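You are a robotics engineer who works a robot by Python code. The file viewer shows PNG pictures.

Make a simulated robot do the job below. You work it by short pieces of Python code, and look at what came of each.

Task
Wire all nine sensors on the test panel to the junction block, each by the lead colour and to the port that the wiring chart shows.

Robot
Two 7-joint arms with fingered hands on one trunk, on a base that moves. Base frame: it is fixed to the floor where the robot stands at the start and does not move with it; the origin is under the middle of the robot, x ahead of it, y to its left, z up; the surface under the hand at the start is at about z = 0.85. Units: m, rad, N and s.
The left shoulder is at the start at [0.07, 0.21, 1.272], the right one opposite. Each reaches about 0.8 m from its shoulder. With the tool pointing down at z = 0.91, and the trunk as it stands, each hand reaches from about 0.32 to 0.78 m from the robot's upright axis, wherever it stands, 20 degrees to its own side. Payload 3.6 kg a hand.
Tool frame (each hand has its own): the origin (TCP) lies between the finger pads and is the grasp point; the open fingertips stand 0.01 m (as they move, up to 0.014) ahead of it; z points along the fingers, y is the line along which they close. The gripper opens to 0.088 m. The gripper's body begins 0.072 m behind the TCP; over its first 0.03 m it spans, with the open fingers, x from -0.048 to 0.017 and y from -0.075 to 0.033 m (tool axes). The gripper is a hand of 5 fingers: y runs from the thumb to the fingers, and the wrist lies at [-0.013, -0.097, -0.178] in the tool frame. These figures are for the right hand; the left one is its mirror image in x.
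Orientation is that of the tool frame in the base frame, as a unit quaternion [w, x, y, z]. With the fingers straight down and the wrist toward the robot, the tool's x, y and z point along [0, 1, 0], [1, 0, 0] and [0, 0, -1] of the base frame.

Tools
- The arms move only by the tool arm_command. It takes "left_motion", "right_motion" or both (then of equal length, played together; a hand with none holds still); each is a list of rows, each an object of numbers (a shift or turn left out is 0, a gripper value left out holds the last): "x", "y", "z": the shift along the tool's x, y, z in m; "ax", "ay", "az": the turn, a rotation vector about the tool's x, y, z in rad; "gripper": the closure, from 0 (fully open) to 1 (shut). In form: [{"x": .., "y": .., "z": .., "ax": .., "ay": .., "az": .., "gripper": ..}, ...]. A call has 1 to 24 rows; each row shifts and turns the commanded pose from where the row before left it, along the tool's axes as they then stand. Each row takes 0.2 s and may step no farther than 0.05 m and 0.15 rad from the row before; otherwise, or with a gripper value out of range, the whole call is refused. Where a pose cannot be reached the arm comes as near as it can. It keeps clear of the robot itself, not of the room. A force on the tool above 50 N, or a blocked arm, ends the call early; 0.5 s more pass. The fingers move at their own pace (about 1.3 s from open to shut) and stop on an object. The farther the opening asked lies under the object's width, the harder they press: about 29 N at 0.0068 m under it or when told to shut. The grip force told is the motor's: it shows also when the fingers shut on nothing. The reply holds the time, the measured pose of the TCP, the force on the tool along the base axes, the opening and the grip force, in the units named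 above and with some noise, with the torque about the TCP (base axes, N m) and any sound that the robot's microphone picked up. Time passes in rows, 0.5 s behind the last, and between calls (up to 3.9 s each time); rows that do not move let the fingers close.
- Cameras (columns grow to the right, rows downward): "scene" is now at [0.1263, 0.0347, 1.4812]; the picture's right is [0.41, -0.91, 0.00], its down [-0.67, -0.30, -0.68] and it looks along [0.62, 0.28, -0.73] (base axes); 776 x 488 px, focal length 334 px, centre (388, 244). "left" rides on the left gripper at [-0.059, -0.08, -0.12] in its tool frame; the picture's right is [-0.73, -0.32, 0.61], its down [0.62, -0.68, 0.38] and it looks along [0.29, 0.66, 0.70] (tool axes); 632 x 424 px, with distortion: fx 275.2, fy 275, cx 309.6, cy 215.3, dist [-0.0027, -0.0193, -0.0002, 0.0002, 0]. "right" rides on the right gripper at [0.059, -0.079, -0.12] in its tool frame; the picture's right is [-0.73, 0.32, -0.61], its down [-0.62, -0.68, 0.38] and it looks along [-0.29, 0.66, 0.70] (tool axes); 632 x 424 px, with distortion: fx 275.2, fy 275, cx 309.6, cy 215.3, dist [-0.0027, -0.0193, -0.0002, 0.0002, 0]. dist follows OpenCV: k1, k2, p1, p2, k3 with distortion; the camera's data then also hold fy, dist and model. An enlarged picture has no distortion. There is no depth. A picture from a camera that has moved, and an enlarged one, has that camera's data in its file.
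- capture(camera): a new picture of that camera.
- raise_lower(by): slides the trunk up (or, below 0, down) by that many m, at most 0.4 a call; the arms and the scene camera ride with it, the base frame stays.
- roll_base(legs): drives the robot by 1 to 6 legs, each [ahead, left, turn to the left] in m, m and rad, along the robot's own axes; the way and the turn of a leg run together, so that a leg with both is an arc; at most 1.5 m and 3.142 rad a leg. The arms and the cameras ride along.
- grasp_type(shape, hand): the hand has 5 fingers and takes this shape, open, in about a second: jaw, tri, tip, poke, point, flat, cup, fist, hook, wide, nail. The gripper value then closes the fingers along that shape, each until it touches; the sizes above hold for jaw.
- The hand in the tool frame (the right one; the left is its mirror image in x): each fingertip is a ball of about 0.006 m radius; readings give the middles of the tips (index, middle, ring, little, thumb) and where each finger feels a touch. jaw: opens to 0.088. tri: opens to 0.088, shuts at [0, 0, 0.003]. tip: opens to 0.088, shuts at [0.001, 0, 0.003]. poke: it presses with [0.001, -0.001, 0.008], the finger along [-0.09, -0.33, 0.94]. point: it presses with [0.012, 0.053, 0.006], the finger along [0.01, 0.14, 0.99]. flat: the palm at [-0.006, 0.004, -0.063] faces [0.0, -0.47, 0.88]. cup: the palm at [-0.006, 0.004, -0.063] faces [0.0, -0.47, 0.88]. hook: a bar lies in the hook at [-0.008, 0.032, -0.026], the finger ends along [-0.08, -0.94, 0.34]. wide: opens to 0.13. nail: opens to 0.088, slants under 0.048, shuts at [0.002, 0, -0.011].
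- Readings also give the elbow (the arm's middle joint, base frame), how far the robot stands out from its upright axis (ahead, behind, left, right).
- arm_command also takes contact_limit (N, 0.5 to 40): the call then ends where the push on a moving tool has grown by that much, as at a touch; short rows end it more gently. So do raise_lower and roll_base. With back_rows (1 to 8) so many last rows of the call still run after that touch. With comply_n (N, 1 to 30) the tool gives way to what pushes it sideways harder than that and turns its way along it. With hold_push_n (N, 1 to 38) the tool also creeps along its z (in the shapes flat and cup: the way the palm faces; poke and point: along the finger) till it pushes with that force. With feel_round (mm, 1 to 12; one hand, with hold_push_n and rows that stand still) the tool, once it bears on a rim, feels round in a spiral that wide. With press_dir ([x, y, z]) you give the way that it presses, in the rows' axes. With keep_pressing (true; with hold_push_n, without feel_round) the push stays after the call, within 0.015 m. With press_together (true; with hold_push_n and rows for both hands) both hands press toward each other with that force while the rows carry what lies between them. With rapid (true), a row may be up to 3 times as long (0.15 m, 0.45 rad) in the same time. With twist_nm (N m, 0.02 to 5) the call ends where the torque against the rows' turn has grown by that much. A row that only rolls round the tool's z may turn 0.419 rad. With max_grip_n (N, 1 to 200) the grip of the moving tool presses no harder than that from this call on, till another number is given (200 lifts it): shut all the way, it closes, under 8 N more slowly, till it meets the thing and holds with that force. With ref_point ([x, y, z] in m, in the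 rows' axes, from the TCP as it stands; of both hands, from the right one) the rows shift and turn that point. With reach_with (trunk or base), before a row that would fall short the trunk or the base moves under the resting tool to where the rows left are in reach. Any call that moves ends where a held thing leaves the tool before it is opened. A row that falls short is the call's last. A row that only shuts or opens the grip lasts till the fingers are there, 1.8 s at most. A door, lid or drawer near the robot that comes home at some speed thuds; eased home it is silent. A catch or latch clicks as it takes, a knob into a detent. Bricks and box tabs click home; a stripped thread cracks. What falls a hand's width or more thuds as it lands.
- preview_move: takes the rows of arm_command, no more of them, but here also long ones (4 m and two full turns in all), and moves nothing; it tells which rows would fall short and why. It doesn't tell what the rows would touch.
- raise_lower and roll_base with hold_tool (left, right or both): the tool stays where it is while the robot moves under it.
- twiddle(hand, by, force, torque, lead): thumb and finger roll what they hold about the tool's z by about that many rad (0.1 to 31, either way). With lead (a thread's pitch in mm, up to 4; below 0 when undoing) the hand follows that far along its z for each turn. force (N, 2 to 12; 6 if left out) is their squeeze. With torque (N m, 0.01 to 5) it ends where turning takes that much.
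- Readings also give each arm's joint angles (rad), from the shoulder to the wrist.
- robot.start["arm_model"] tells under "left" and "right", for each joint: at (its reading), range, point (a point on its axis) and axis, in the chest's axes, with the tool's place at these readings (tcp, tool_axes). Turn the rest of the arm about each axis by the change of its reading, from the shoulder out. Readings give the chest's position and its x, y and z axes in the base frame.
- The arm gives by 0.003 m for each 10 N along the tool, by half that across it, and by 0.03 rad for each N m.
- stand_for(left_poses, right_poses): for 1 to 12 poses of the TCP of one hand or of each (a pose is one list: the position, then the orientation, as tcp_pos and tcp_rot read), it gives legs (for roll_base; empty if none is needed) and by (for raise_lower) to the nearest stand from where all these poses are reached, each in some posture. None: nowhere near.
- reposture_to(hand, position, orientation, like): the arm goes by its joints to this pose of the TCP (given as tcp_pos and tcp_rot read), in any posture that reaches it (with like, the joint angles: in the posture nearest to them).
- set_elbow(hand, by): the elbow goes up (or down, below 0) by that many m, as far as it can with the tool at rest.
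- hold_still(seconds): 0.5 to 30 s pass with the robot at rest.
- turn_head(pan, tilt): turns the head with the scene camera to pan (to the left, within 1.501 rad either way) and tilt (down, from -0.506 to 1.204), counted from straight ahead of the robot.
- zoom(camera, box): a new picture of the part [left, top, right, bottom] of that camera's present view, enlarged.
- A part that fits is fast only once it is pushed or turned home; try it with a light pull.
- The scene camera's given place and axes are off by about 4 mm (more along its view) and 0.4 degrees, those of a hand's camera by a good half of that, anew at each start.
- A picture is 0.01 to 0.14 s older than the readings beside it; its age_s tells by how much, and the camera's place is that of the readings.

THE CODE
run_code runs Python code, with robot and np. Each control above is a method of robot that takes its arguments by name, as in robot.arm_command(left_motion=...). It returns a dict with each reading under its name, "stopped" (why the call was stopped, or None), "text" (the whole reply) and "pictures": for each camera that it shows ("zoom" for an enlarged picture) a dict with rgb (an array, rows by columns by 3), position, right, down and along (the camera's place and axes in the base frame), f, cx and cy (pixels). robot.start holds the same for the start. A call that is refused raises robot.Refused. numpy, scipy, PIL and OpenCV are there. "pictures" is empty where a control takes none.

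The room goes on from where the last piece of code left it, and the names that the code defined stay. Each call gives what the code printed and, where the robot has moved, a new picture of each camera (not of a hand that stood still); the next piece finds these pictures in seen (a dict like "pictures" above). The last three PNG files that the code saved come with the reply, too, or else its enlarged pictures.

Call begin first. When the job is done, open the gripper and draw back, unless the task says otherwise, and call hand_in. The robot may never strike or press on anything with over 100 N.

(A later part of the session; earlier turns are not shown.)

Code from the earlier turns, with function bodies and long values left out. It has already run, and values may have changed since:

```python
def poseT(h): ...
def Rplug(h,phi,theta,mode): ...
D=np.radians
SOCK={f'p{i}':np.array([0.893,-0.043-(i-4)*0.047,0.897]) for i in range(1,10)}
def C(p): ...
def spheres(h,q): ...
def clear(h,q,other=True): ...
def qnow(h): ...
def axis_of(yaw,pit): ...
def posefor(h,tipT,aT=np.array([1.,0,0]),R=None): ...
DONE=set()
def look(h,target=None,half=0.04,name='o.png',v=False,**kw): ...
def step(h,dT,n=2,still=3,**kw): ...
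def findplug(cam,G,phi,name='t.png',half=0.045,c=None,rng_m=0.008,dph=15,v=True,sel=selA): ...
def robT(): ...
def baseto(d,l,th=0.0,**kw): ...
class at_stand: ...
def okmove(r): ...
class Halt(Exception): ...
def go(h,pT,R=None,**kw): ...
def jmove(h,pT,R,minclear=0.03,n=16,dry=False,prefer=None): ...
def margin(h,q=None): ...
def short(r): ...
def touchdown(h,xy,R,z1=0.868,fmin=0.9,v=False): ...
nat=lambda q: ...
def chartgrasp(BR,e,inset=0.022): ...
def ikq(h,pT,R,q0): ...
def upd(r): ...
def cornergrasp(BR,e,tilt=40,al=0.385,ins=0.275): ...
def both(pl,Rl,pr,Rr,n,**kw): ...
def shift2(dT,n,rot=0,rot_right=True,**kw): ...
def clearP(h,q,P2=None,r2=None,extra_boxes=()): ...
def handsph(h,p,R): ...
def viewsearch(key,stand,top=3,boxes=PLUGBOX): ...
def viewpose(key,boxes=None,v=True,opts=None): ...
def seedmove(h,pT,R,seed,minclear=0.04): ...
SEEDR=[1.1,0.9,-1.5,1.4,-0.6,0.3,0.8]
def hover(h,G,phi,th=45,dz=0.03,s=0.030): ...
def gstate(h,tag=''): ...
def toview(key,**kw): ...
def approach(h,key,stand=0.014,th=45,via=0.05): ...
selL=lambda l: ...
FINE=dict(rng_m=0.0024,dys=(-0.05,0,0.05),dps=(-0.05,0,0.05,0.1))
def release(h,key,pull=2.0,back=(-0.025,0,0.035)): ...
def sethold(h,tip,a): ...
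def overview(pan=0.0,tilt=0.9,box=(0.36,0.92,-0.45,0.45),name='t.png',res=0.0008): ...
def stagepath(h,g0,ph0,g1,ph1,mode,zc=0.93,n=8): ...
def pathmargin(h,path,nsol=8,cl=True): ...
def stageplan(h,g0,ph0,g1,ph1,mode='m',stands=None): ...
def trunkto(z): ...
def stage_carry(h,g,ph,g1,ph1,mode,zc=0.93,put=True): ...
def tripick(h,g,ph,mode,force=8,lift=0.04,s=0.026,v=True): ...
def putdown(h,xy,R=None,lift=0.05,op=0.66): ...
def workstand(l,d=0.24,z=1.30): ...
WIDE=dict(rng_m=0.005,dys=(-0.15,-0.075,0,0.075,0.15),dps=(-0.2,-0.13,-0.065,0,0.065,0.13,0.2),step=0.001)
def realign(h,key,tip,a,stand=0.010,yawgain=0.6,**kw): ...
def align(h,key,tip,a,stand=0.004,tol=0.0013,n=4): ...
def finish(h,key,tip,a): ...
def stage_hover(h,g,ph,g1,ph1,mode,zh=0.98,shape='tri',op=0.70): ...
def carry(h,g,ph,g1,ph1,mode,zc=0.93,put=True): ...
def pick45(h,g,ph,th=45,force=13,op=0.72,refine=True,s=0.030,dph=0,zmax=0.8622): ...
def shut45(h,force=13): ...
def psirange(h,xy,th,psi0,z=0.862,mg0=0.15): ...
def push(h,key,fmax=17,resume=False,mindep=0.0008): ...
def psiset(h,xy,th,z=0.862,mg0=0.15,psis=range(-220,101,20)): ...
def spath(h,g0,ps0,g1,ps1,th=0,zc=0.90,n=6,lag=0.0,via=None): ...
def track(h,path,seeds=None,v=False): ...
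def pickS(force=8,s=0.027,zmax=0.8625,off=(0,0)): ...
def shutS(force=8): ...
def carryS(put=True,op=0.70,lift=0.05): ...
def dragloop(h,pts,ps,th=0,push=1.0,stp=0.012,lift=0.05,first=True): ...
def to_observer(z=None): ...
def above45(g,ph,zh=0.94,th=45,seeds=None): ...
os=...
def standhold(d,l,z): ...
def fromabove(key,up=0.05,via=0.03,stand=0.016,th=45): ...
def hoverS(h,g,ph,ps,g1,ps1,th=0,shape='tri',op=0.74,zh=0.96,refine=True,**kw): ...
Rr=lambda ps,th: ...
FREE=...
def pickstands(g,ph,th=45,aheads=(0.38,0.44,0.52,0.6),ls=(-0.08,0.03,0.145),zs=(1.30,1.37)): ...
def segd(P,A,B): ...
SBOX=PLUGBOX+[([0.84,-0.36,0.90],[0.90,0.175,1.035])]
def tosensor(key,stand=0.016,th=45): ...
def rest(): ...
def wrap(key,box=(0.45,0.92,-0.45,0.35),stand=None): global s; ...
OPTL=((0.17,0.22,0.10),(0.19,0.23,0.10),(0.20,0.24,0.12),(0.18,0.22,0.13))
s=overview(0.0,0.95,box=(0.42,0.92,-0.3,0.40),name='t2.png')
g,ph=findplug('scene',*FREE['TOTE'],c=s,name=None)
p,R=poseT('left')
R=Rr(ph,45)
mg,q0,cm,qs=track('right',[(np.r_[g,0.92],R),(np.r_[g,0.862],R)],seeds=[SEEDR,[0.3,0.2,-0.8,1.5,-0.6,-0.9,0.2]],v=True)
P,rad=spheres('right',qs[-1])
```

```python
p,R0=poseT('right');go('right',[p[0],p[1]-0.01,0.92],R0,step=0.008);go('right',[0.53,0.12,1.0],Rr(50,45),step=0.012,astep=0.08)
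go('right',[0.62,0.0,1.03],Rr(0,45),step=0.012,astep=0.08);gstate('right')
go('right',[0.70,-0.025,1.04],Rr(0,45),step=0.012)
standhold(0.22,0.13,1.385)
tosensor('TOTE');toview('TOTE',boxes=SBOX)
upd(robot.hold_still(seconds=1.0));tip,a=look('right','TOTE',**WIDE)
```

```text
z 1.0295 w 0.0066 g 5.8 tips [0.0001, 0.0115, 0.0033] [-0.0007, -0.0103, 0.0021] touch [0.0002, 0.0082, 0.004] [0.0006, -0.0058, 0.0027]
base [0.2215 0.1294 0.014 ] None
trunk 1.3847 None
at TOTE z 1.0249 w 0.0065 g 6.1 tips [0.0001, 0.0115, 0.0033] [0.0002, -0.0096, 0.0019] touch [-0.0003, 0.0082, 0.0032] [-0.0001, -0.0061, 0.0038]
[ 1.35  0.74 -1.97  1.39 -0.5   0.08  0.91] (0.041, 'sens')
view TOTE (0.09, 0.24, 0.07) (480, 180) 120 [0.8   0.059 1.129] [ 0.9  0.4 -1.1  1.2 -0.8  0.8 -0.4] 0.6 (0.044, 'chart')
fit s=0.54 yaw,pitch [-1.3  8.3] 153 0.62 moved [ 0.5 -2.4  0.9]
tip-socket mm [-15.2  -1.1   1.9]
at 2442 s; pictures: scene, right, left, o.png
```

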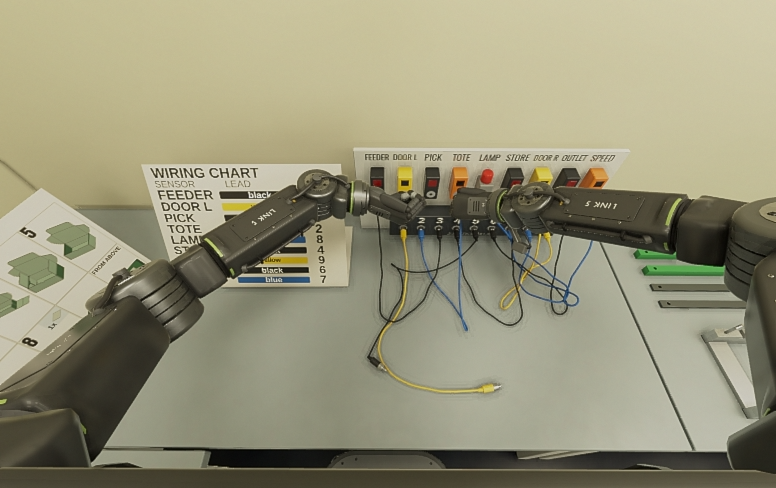

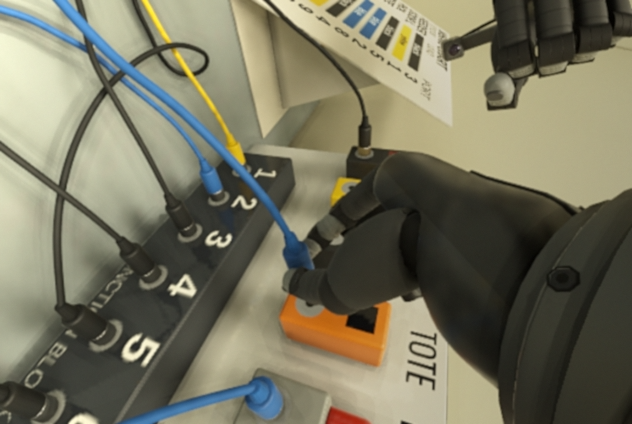

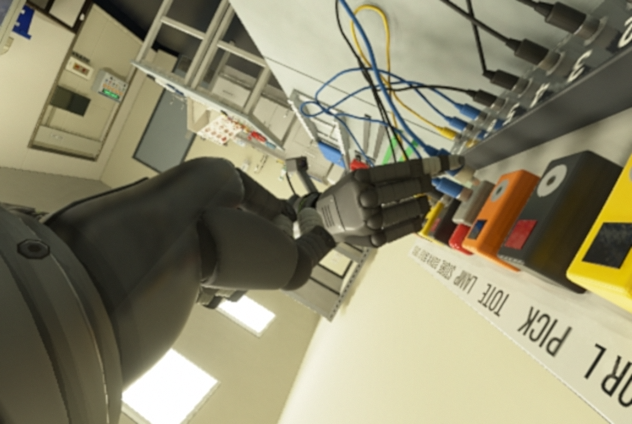

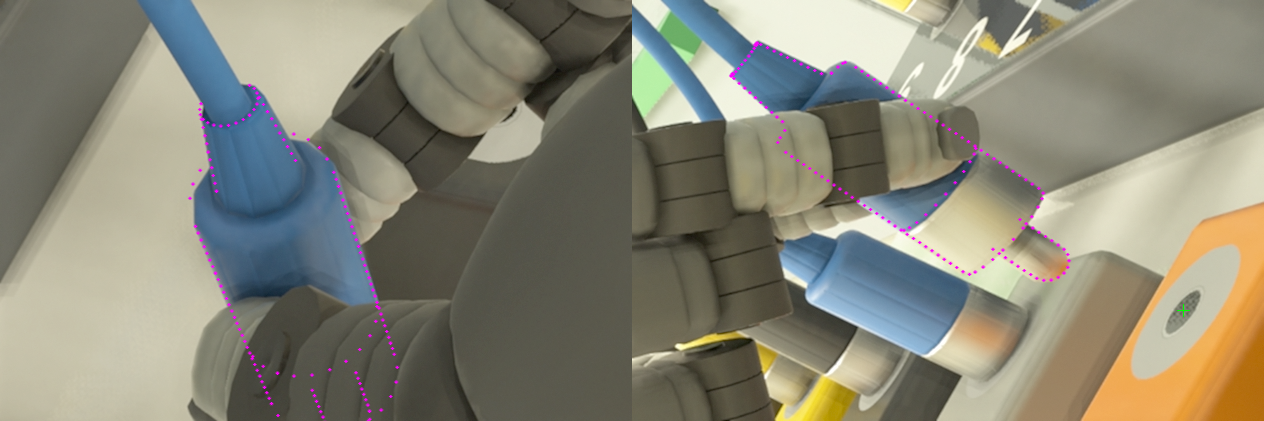

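```python
def finish2(key,tip,a,keep=5.0):
    X=SOCK[key];sethold('right',tip,a);yaw=np.arctan2(a[1],a[0])
    p,R=posefor('right',X-[0.005,0,0.0005],aT=axis_of(yaw*0.45,D(keep)))
    go('right',p,R,step=0.003,astep=0.04,contact_limit=4);upd(robot.hold_still(seconds=0.8));tip,a=look('right',key,**FINE)
    for i in range(4):
        e=X-a*0.0035-tip
        if np.hypot(e[1],e[2])<0.0011 and abs(e[0])<0.002: break
        sethold('right',tip,a);p,R=poseT('right');go('right',p+e*0.75,R,step=0.002,contact_limit=4);upd(robot.hold_still(seconds=0.7));tip,a=look('right',key,**FINE)
    sethold('right',tip,a)
    r,F=step('right',a*0.0065,n=6,contact_limit=2.5);print(F.round(1))
    for i in range(4):
        tip,a=look('right',key,name='o1.png',rng_m=0.004,dys=(-0.06,0,0.06),dps=(-0.12,-0.06,0,0.06));sethold('right',tip,a)
        if tip[0]-X[0]<0.001: raise Halt('not in the hole')
        if np.degrees(np.arcsin(a[2]))<2.5: break
        off=-(tip-a*0.03-X)[1:]
        r,F=step('right',[0.0005,np.clip(off[0],-0.001,0.001),min(off[1]*0.8,0.0025)],n=3,still=3,contact_limit=5);print(F.round(1))
    if push('right',key,resume=True): release('right',key)
finish2('TOTE',tip,a)
```

```text
fit s=0.60 yaw,pitch [0.3 6.5] 152 0.54 moved [0.2 2.4 1.5]
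tip-socket mm [-4.6  1.4  1.3]
fit s=0.65 yaw,pitch [-0.2  5.9] 156 0.62 moved [-0.6  0.5  1.1]
tip-socket mm [-4.5  1.5 -0.3]
fit s=0.64 yaw,pitch [-0.6  5.9] 154 0.55 moved [0.5 0.7 0.4]
tip-socket mm [-4.   1.1  0.6]
fit s=0.64 yaw,pitch [-0.2  6.3] 151 0.68 moved [-0.  -0.1 -0.8]
tip-socket mm [-3.4  0.3 -0.3]
[-2.4  0.8 -1. ]
fit s=0.60 yaw,pitch [1.6 5.9] 153 0.56 moved [ 1.   0.1 -0.9]
tip-socket mm [2.  0.5 0.1]
[-1.4  0.3 -0.6]
fit s=0.58 yaw,pitch [3.7 3.1] 149 0.58 moved [-1.3  0.8 -2. ]
tip-socket mm [2.1 0.9 0.2]
[-2.4  0.4 -0.7]
fit s=0.60 yaw,pitch [-0.2 -0.5] 150 0.62 moved [-0.2 -1.7 -0.2]
tip-socket mm [2.4 0.5 0.2]
fit s=0.69 yaw,pitch [ 0.2 -0.5] 150 0.63 moved [-0.1  0.2 -0. ]
tip-socket mm [2.4 0.7 0.2]
fit s=0.55 yaw,pitch [ 1.8 -0. ] 147 0.6 moved [-0.8  0.8 -0.4]
tip-socket mm [4.5 0.8 0.2]
push [(2.6, -2.5, 13.0), (2.8, -4.4, 13.3), (4.8, -5.9, 13.0), (5.3, -7.5, 12.7), (5.9, -9.8, 12.8), (8.6, -10.9, 13.0, 'snap')] Flat [ 0.3 -0.1] snap True
pull [[-5.7, -0.2, -0.3], [-1.5, 0.4, -0.6], [2.5, -0.6, -0.5]] None
seated TOTE depth mm [ 8.8 -0.3 -0.5] [ 0.  -2.4] 257 0.6
at 2470 s; pictures: scene, right, o.png, o1.png, o2.png
```

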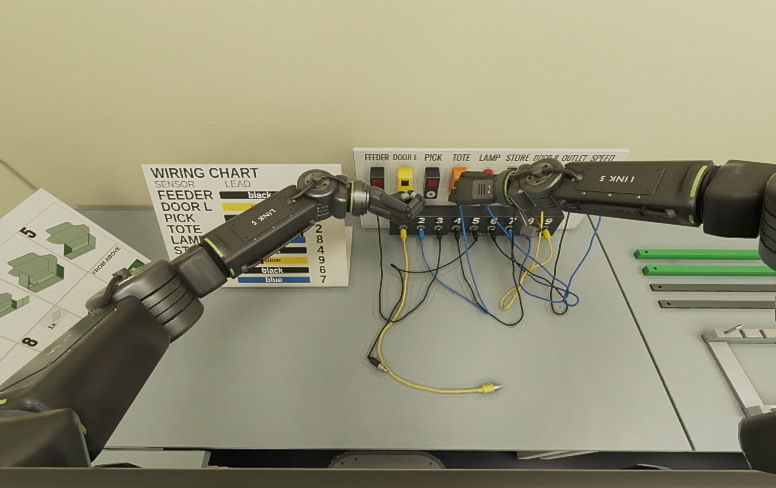

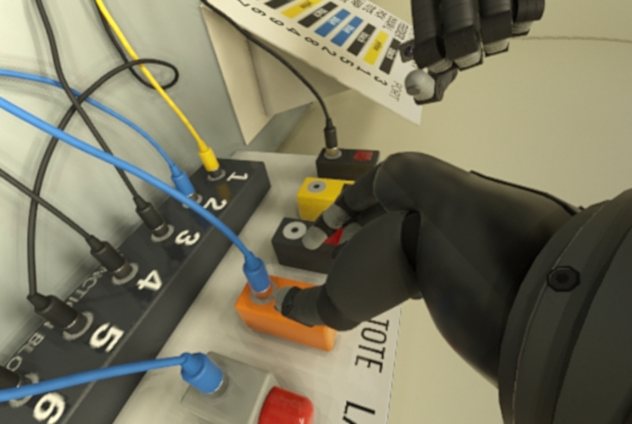

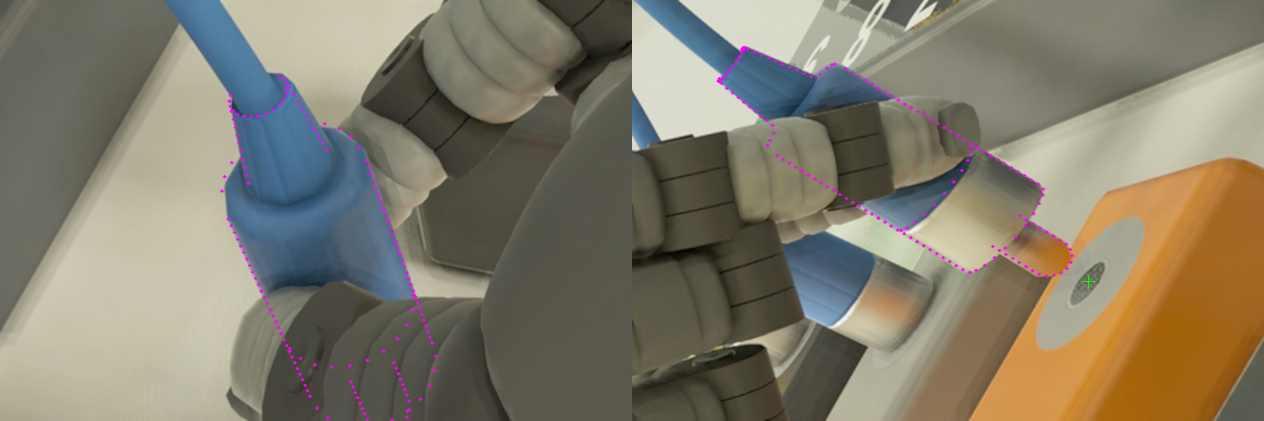

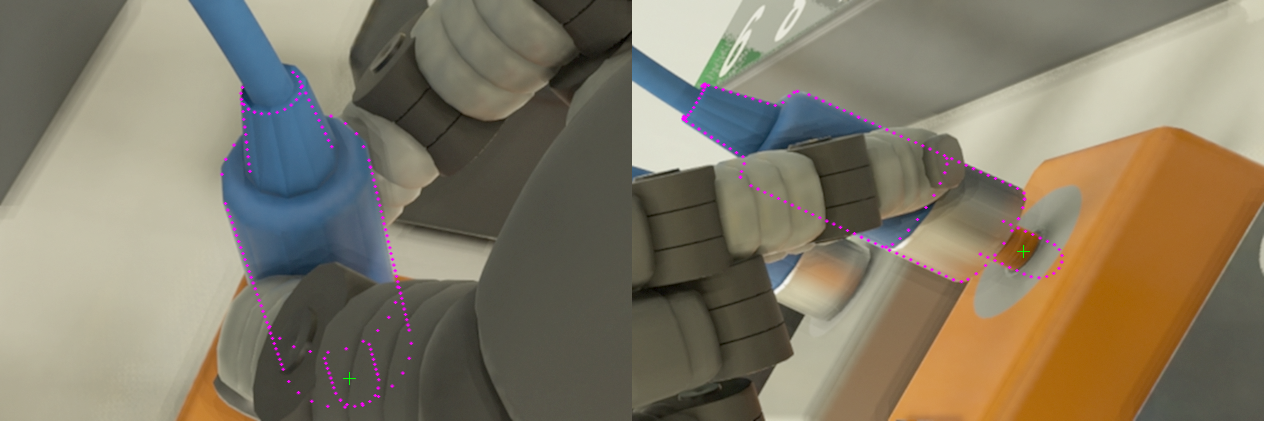

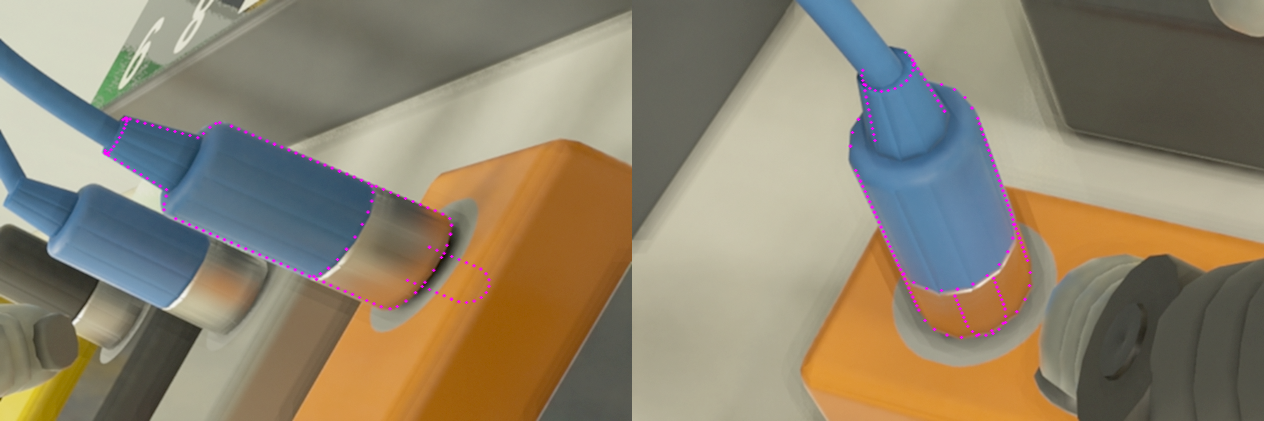

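```python
rest();baseto(0.11,0.145);s=overview(0.0,0.95,box=(0.42,0.92,-0.3,0.40),name='t2.png')
g,ph=findplug('scene',*FREE['DOOR L'],c=s,name=None)
go('right',[0.56,-0.12,1.08],Rr(-20,45))
above45(g,ph,zh=0.92,seeds=[SEEDR,[0.3,0.2,-0.8,1.5,-0.6,-0.9,0.2]]);pick45('right',g,ph)
```

```text
base [0.1073 0.1466 0.008 ] None {}
plug scene [ 0.5094 -0.0778  0.857 ] -79.4 score 0.5 161 0.78
pick plan 0.37 [-0.29  0.07 -0.32  1.88 -0.88 -1.05  0.11] (0.024, 'table')
seedmove right [-0.29  0.06 -0.31  1.88 -0.88 -1.04  0.1 ] 0.0 0.38 (0.082, 'table')
  -> [-0.27  0.15 -0.39  1.88 -0.85 -1.1   0.18] None
[-0.27  0.15 -0.39  1.88 -0.85 -1.1   0.18] (0.084, 'table')
plug right [ 0.5114 -0.0772  0.857 ] -79.0 score 0.7 162 0.75
down [ 0.5106 -0.077   0.8576] [-0.4 -1.9] [[0.0015, 0.0091, 0.0049], [0.0003, -0.0076, 0.0016]]
shut z 0.8582 w 0.0152 g 13.1 tips [0.002, 0.0107, 0.0019] [-0.001, -0.0097, 0.0008] touch [0.0024, 0.0088, 0.0038] [0.001, -0.0056, 0.0009]
lift z 0.8709 w 0.0134 g 6.0 tips [0.0012, 0.011, 0.0027] [0.0012, -0.0106, 0.0022] touch [0.0009, 0.0071, 0.0036] [0.0012, -0.0046, 0.0026]
at 2499 s; pictures: scene, right, left, t2.png, t.png
```

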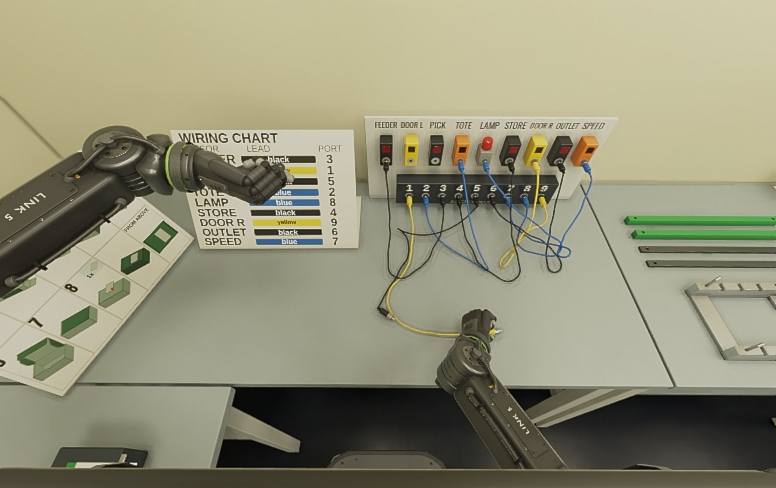

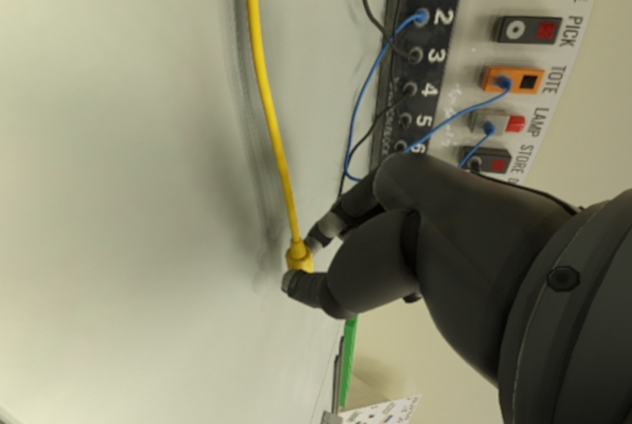

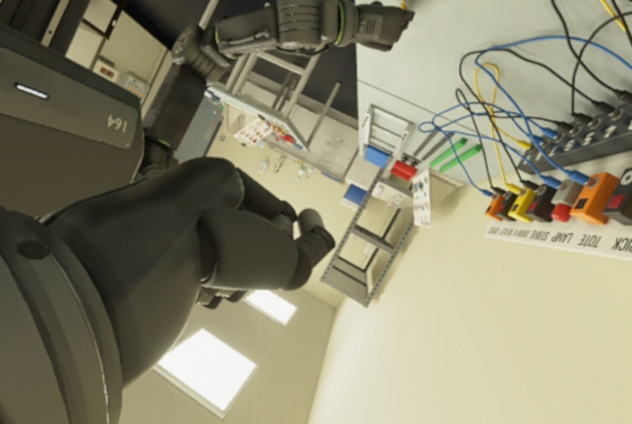

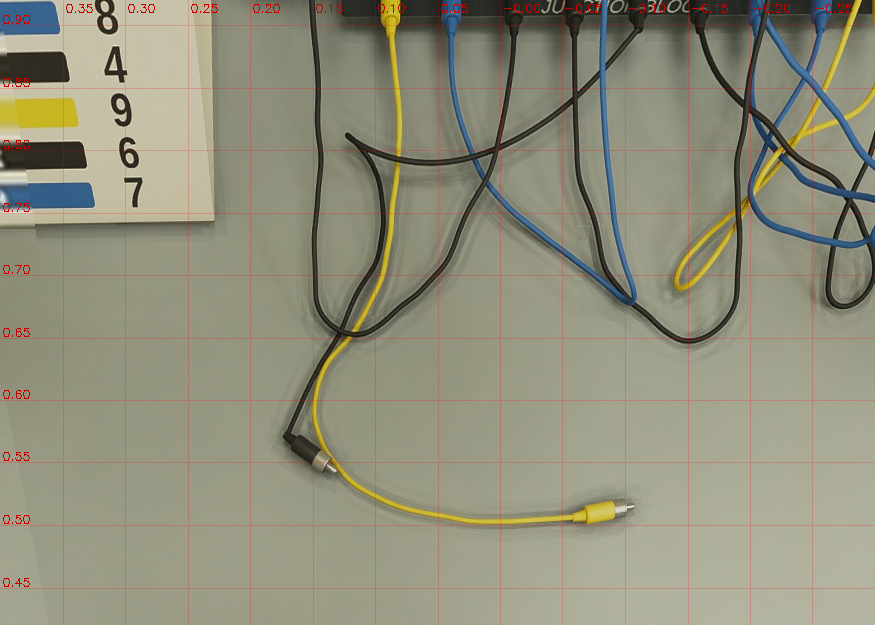

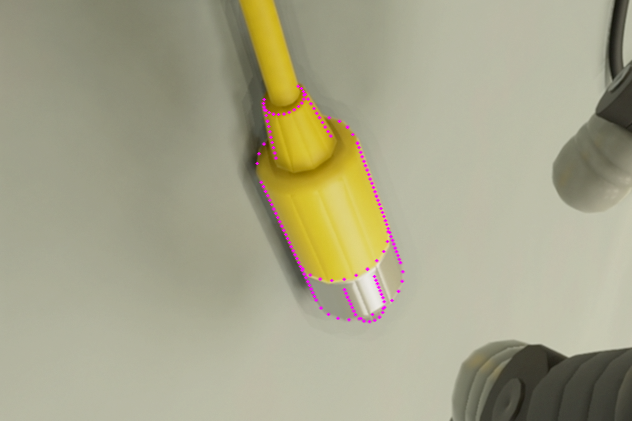

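```python
p,R0=poseT('right');go('right',[0.54,-0.14,0.875],Rr(-70,45),step=0.008);go('right',[0.56,-0.12,0.96],Rr(-35,45),step=0.01,astep=0.08)
go('right',[0.62,-0.03,1.04],Rr(0,45),step=0.012,astep=0.08);go('right',[0.72,0.06,1.05],Rr(0,45),step=0.012);gstate('right')
standhold(0.22,0.145,1.385)
tosensor('DOOR L');toview('DOOR L',boxes=SBOX,opts=((0.14,0.22,0.09),(0.15,0.23,0.08))+OPTL)
upd(robot.hold_still(seconds=1.0));tip,a=look('right','DOOR L',v=True,**WIDE);print(np.round((tip-poseT('right')[0])@a,4))
```

```text
z 1.0529 w 0.0114 g 5.3 tips [0.0008, 0.0099, 0.0033] [-0.0002, -0.0115, 0.0016] touch [0.0008, 0.0073, 0.0031] [-0.0003, -0.006, 0.002]
base [0.2184 0.1467 0.009 ] None
at DOOR L z 1.0272 w 0.0105 g 5.5 tips [0.0008, 0.0099, 0.0033] [-0.0003, -0.011, 0.0014] touch [-0.0006, 0.0066, 0.0034] [-0.0001, -0.0056, 0.0032]
[ 0.99  0.56 -1.39  1.41  1.   -0.38 -0.9 ] (0.045, 'sens')
view DOOR L (0.14, 0.22, 0.09) (480, 180) 120 [0.818 0.177 1.152] [ 0.8  0.7 -1.1  1.5 -0.8  0.5  0.2] 0.9 (0.071, 'arm')
 reg right ['PICK'] [0.1 0.6 0.4] [ 0.03 -0.04  0.06]
 reg left ['DOOR L', 'PICK', 'DOOR L', 'PICK'] [0.2 0.5 0.4] [-0.11 -0.08 -0.02]
fit s=0.63 yaw,pitch [ 0.5 10.5] 141 0.65 moved [0.6 0.7 4.8]
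tip-socket mm [-13.7   0.6   4. ]
0.0327
at 2522 s; pictures: scene, right, left, o.png
```

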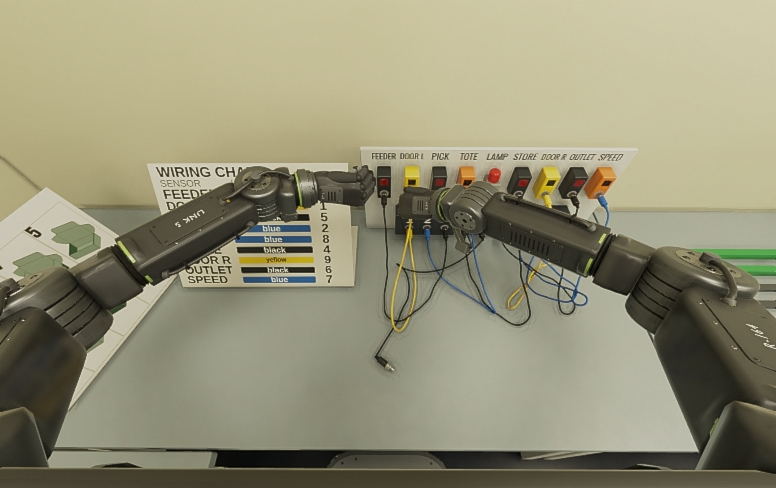

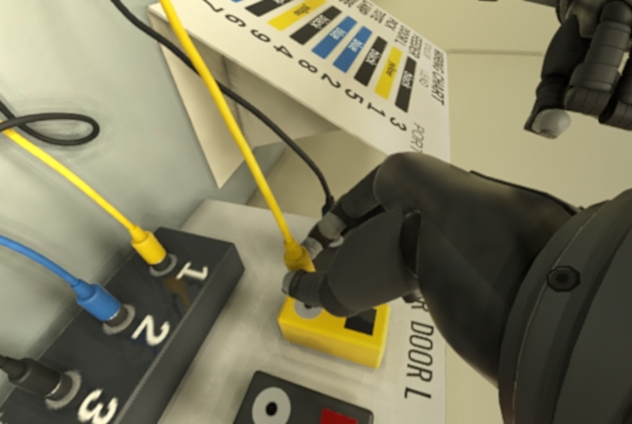

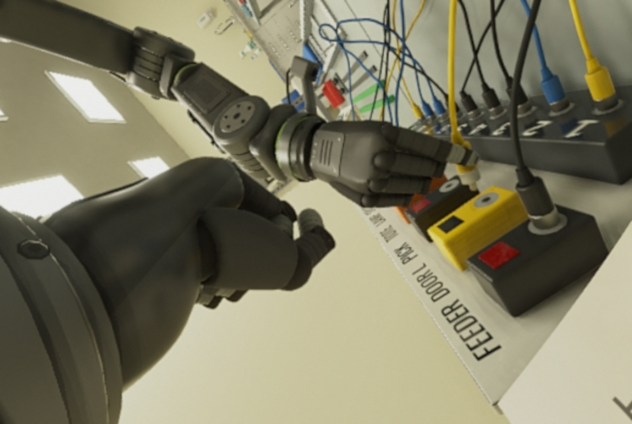

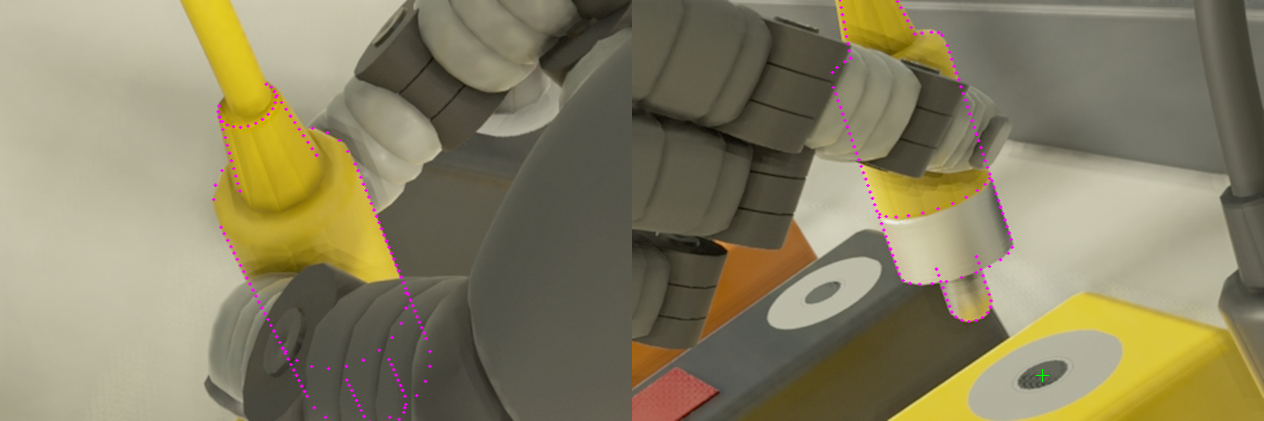

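```python
finish2('DOOR L',tip,a,keep=5.0)
if 'DOOR L' in DONE:
    rest();s=overview(0.0,0.95,box=(0.42,0.92,-0.3,0.40))
    for f in ('o.png','o1.png'): os.remove(f)
```

```text
fit s=0.63 yaw,pitch [-0.5  4.6] 143 0.73 moved [ 0.8 -0.7 -1.9]
tip-socket mm [-5.2 -1.   0.1]
fit s=0.61 yaw,pitch [-0.6  4.5] 144 0.7 moved [-1.   0.3  1. ]
tip-socket mm [-3.9 -0.4 -0.9]
[-1.6 -0.1 -0.1]
fit s=0.69 yaw,pitch [1.2 6.9] 147 0.71 moved [-0.6  0.7 -0.5]
tip-socket mm [ 0.6  0.9 -0.6]
Traceback (most recent call last):
  File "code225", line 1, in <module>
    finish2('DOOR L',tip,a,keep=5.0)
    ~~~~~~~^^^^^^^^^^^^^^^^^^^^^^^^^
  File "code222", line 13, in finish2
    if tip[0]-X[0]<0.001: raise Halt('not in the hole')
                          ^^^^^^^^^^^^^^^^^^^^^^^^^^^^^
Halt: not in the hole
at 2528 s; pictures: scene, right, o.png, o1.png
```

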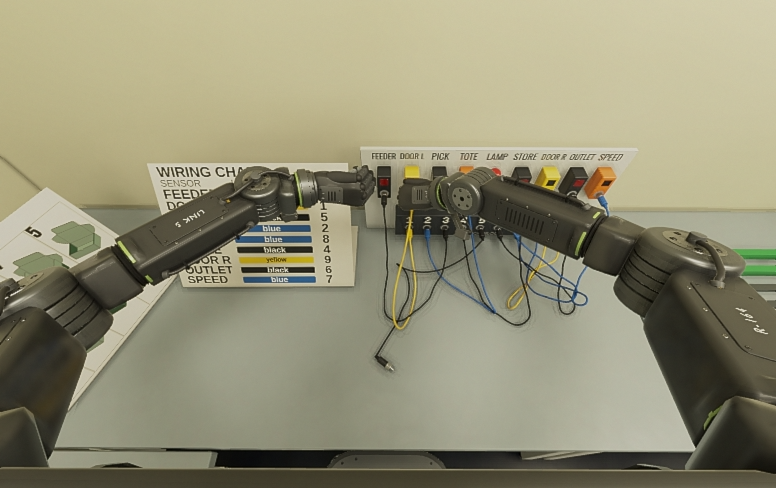

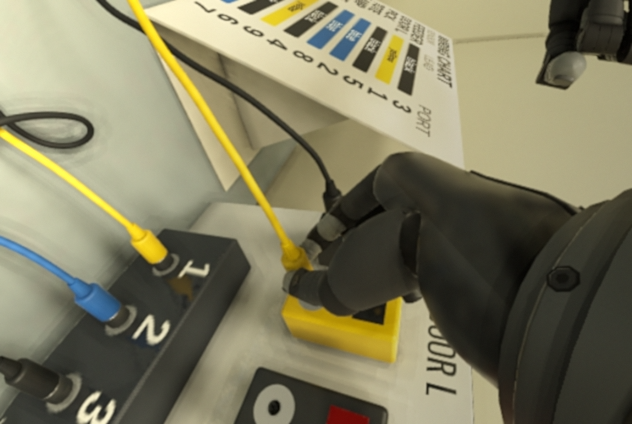

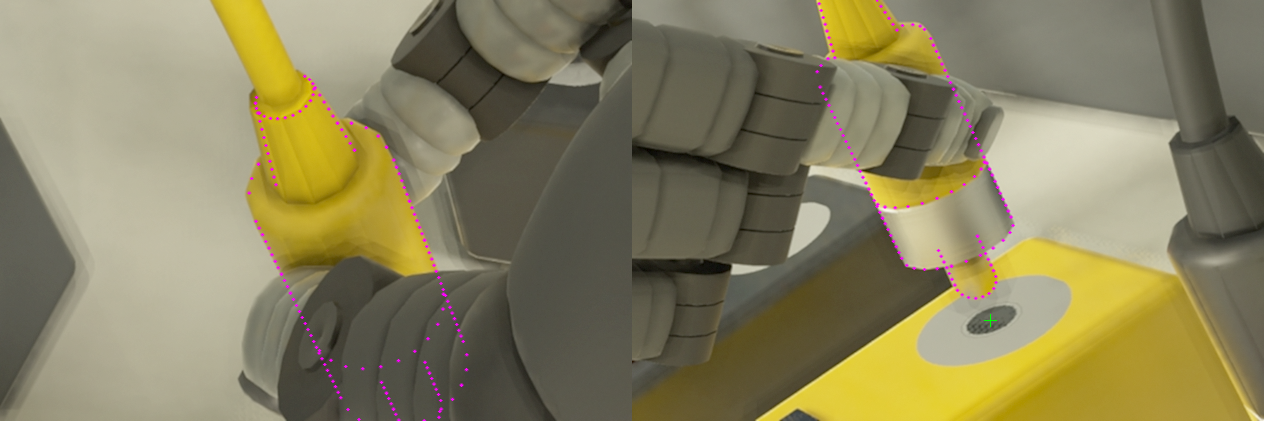

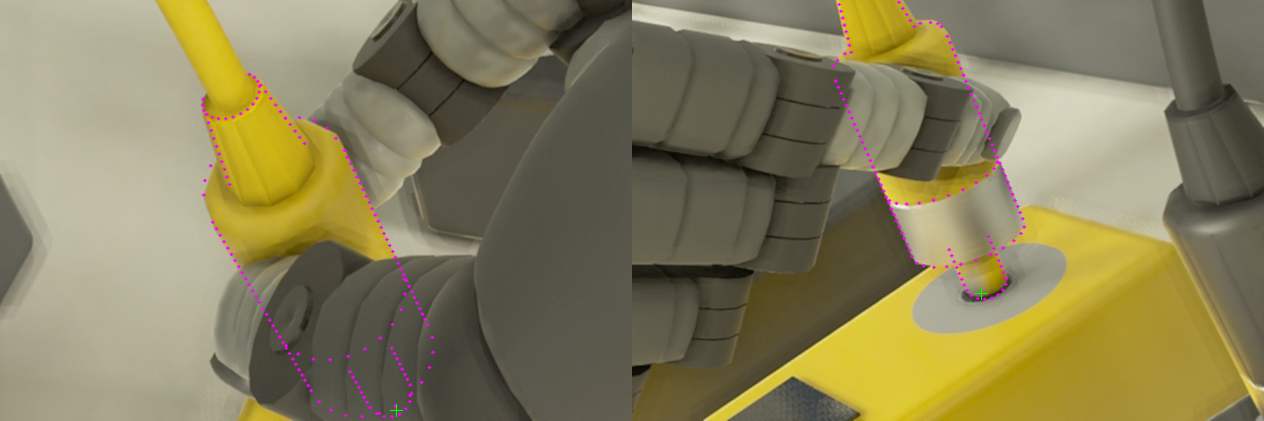

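```python
key='DOOR L';X=SOCK[key]
def level_push(key,first=(0.0015,-0.0004,0.0015)):
    X=SOCK[key]
    r,F=step('right',list(first),n=3,still=3,contact_limit=4);print(F.round(1))
    for i in range(5):
        tip,a=look('right',key,name='o1.png',rng_m=0.004,dys=(-0.06,0,0.06),dps=(-0.12,-0.06,0,0.06));sethold('right',tip,a)
        if tip[0]-X[0]<0.0008: raise Halt('not in the hole')
        if np.degrees(np.arcsin(a[2]))<2.5: break
        off=-(tip-a*0.03-X)[1:]
        r,F=step('right',[0.0007,np.clip(off[0],-0.001,0.001),min(off[1]*0.8,0.0025)],n=3,still=3,contact_limit=5);print(F.round(1))
    if push('right',key,resume=True): release('right',key)
level_push(key)
if 'DOOR L' in DONE:
    rest();s=overview(0.0,0.95,box=(0.42,0.92,-0.3,0.40));os.remove('o1.png')
```

```text
[-2.1 -0.1 -0.4]
fit s=0.60 yaw,pitch [2.7 2.6] 146 0.66 moved [-0.8  0.1 -0.9]
tip-socket mm [ 1.7  0.8 -0.6]
[-2.2  0.4 -0.3]
fit s=0.61 yaw,pitch [ 2.4 -1. ] 149 0.7 moved [ 0.4 -0.4 -3.5]
tip-socket mm [ 2.   0.4 -0.9]
fit s=0.62 yaw,pitch [ 1.5 -1.4] 153 0.71 moved [ 0.1 -0.4  0.3]
tip-socket mm [ 2.   0.3 -0.7]
fit s=0.59 yaw,pitch [ 0.7 -0.8] 150 0.65 moved [ 0.  -1.9  0.8]
tip-socket mm [4.1 0.3 0.8]
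fit s=0.57 yaw,pitch [-0.2  3.4] 134 0.57 moved [-3.5  0.6  1.4]
tip-socket mm [ 5.6  0.3 -0.6]
push [(2.0, -1.6, 6.2), (3.6, -3.2, 12.9), (4.9, -5.0, 12.6), (4.0, -6.6, 13.3), (8.2, -8.5, 13.4), (7.5, -10.2, 13.2), (9.1, -12.2, 13.2), (9.8, -9.0, 12.2, 'snap')] Flat [0.3 0.1] snap True
pull [[-0.2, 0.5, -1.3], [1.7, 0.1, -0.7], [2.8, 0.4, -0.8]] None
seated DOOR L depth mm [8.6 0.1 0.1] [-0.2 -1.7] 259 0.77
at 2560 s; pictures: scene, right, left, o2.png, t.png
```

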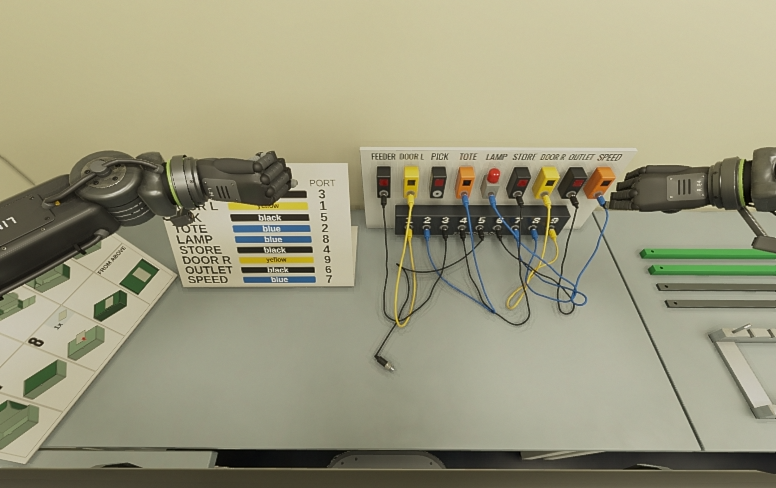

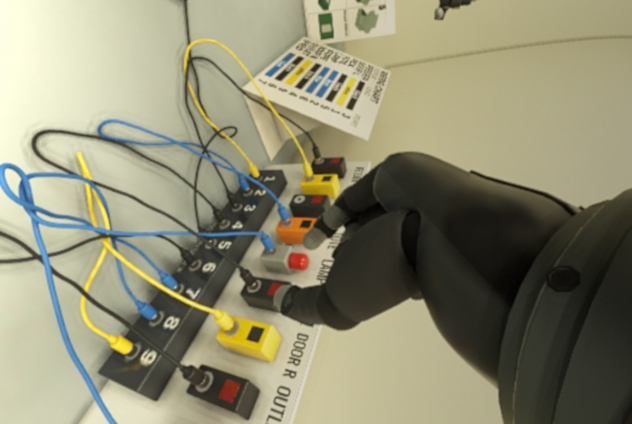

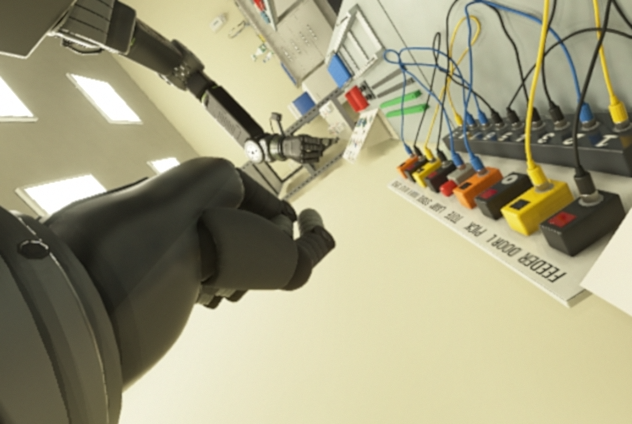

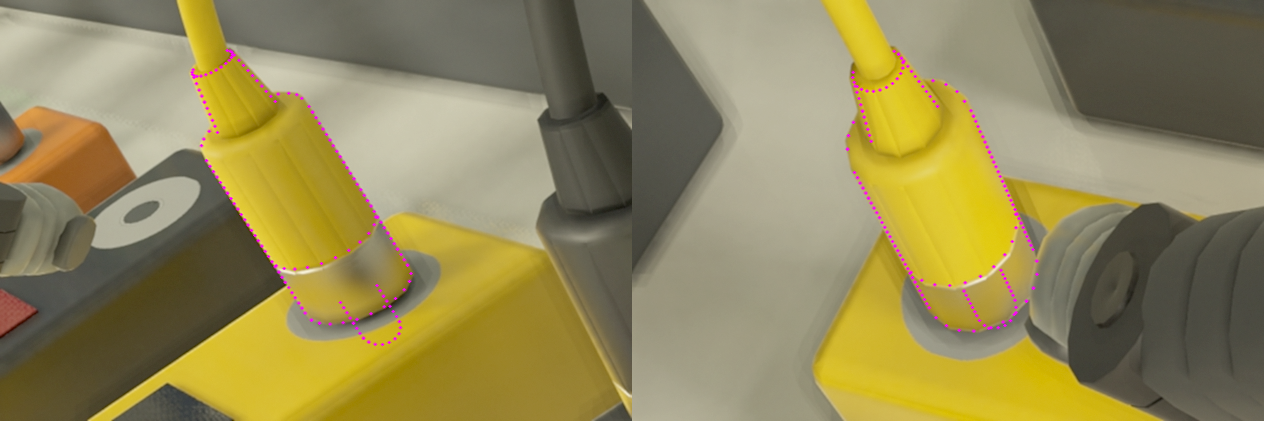

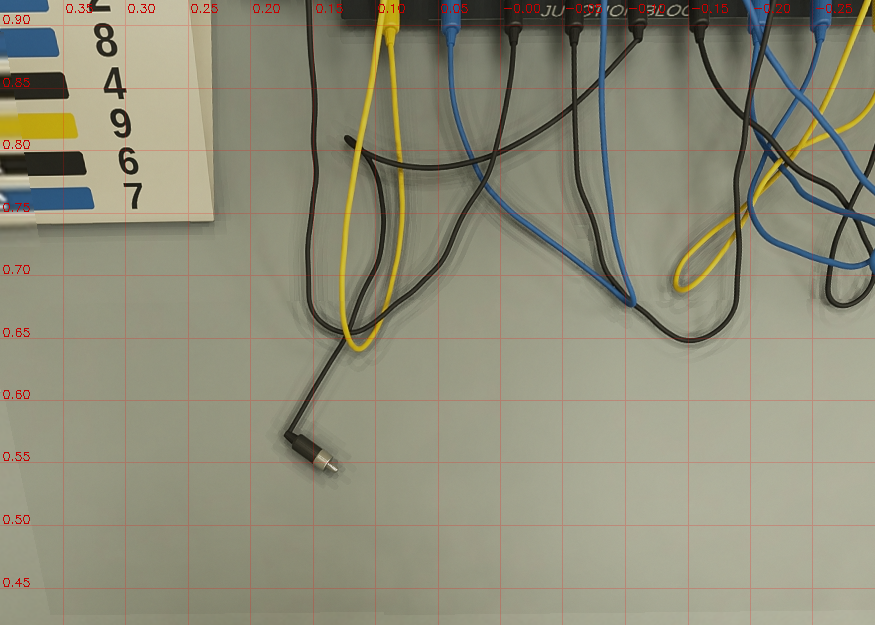

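```python
gD,pD=findplug('scene',(0.559,0.155),-125,c=s,name=None)
for st in [(0.10,-0.08,1.385),(0.06,-0.08,1.385),(0.15,-0.08,1.385)]:
    with at_stand(*st): print(st,[track('left',spath('left',gD,pD+180,(0.555,-0.10),p1,zc=0.872,via=(0.50,0.05)))[0] for p1 in (90,100,110)])
```

```text
plug scene [0.5604 0.1543 0.857 ] -125.4 score 0.56 157 0.78
(0.1, -0.08, 1.385) [0.31, 0.25, 0.19]
(0.06, -0.08, 1.385) [0.35, 0.27, 0.21]
(0.15, -0.08, 1.385) [0.3, 0.25, 0.19]
at 2560 s; pictures: 2903_zoom.png
```

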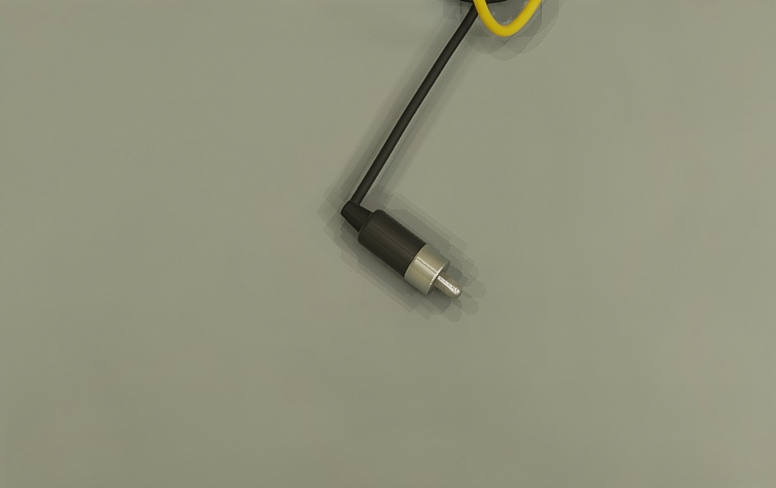

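```python
baseto(0.08,-0.08)
hoverS('left',gD,pD,pD+180,(0.555,-0.10),108,op=0.76,shape='tri',zc=0.872,via=(0.50,0.05))
pickS(s=0.024);carryS()
p,R=poseT('left');go('left',p+[-0.02,0.03,0.02],R);go('left',[0.52,0.25,1.05],Rplug('left',D(30),0,'m'))
to_observer();baseto(0.12,0.145)
s=overview(0.0,0.95,box=(0.42,0.92,-0.3,0.40))
```

```text
base [ 0.0811 -0.0839  0.005 ] None {}
plan True 0.2 [ 0.5   0.9  -1.09  1.56  0.93 -0.51  0.01] (0.036, 'table')
[ 1.19  0.88 -2.13  1.55  0.28 -0.19  1.16]
plug left [0.561  0.1531 0.857 ] -126.9 score 0.4 137 0.79
down [0.5581 0.1486 0.8597] [0.7 0.3] [None, None, None, None, [-0.0029, -0.0208, 0.0109]]
shut z 0.8599 w 0.0097 g 8.2 tips [-0.0065, 0.0114, 0.0032] [-0.0005, -0.0112, 0.0025] touch [-0.007, 0.007, 0.0027] [-0.0013, -0.009, 0.0048]
lift z 0.8696 w 0.0101 g 8.0 tips [-0.0065, 0.0114, 0.0032] [-0.0005, -0.0112, 0.0025] touch [-0.0074, 0.0068, 0.0022] [-0.0005, -0.0065, 0.0029]
carried [ 0.73  0.12 -1.56  1.26  0.11 -1.33  1.76] 0.0101
put at [ 0.553 -0.1    0.86 ]
seedmove left [ 0.79  1.2  -0.88  1.86 -0.46  0.97 -0.26] 0.0 0.45 (0.224, 'chart')
  -> [ 0.81  1.21 -0.9   1.88 -0.44  0.96 -0.28] None
base [0.1217 0.1526 0.003 ] None {}
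at 2609 s; pictures: scene, right, left, t.png
```

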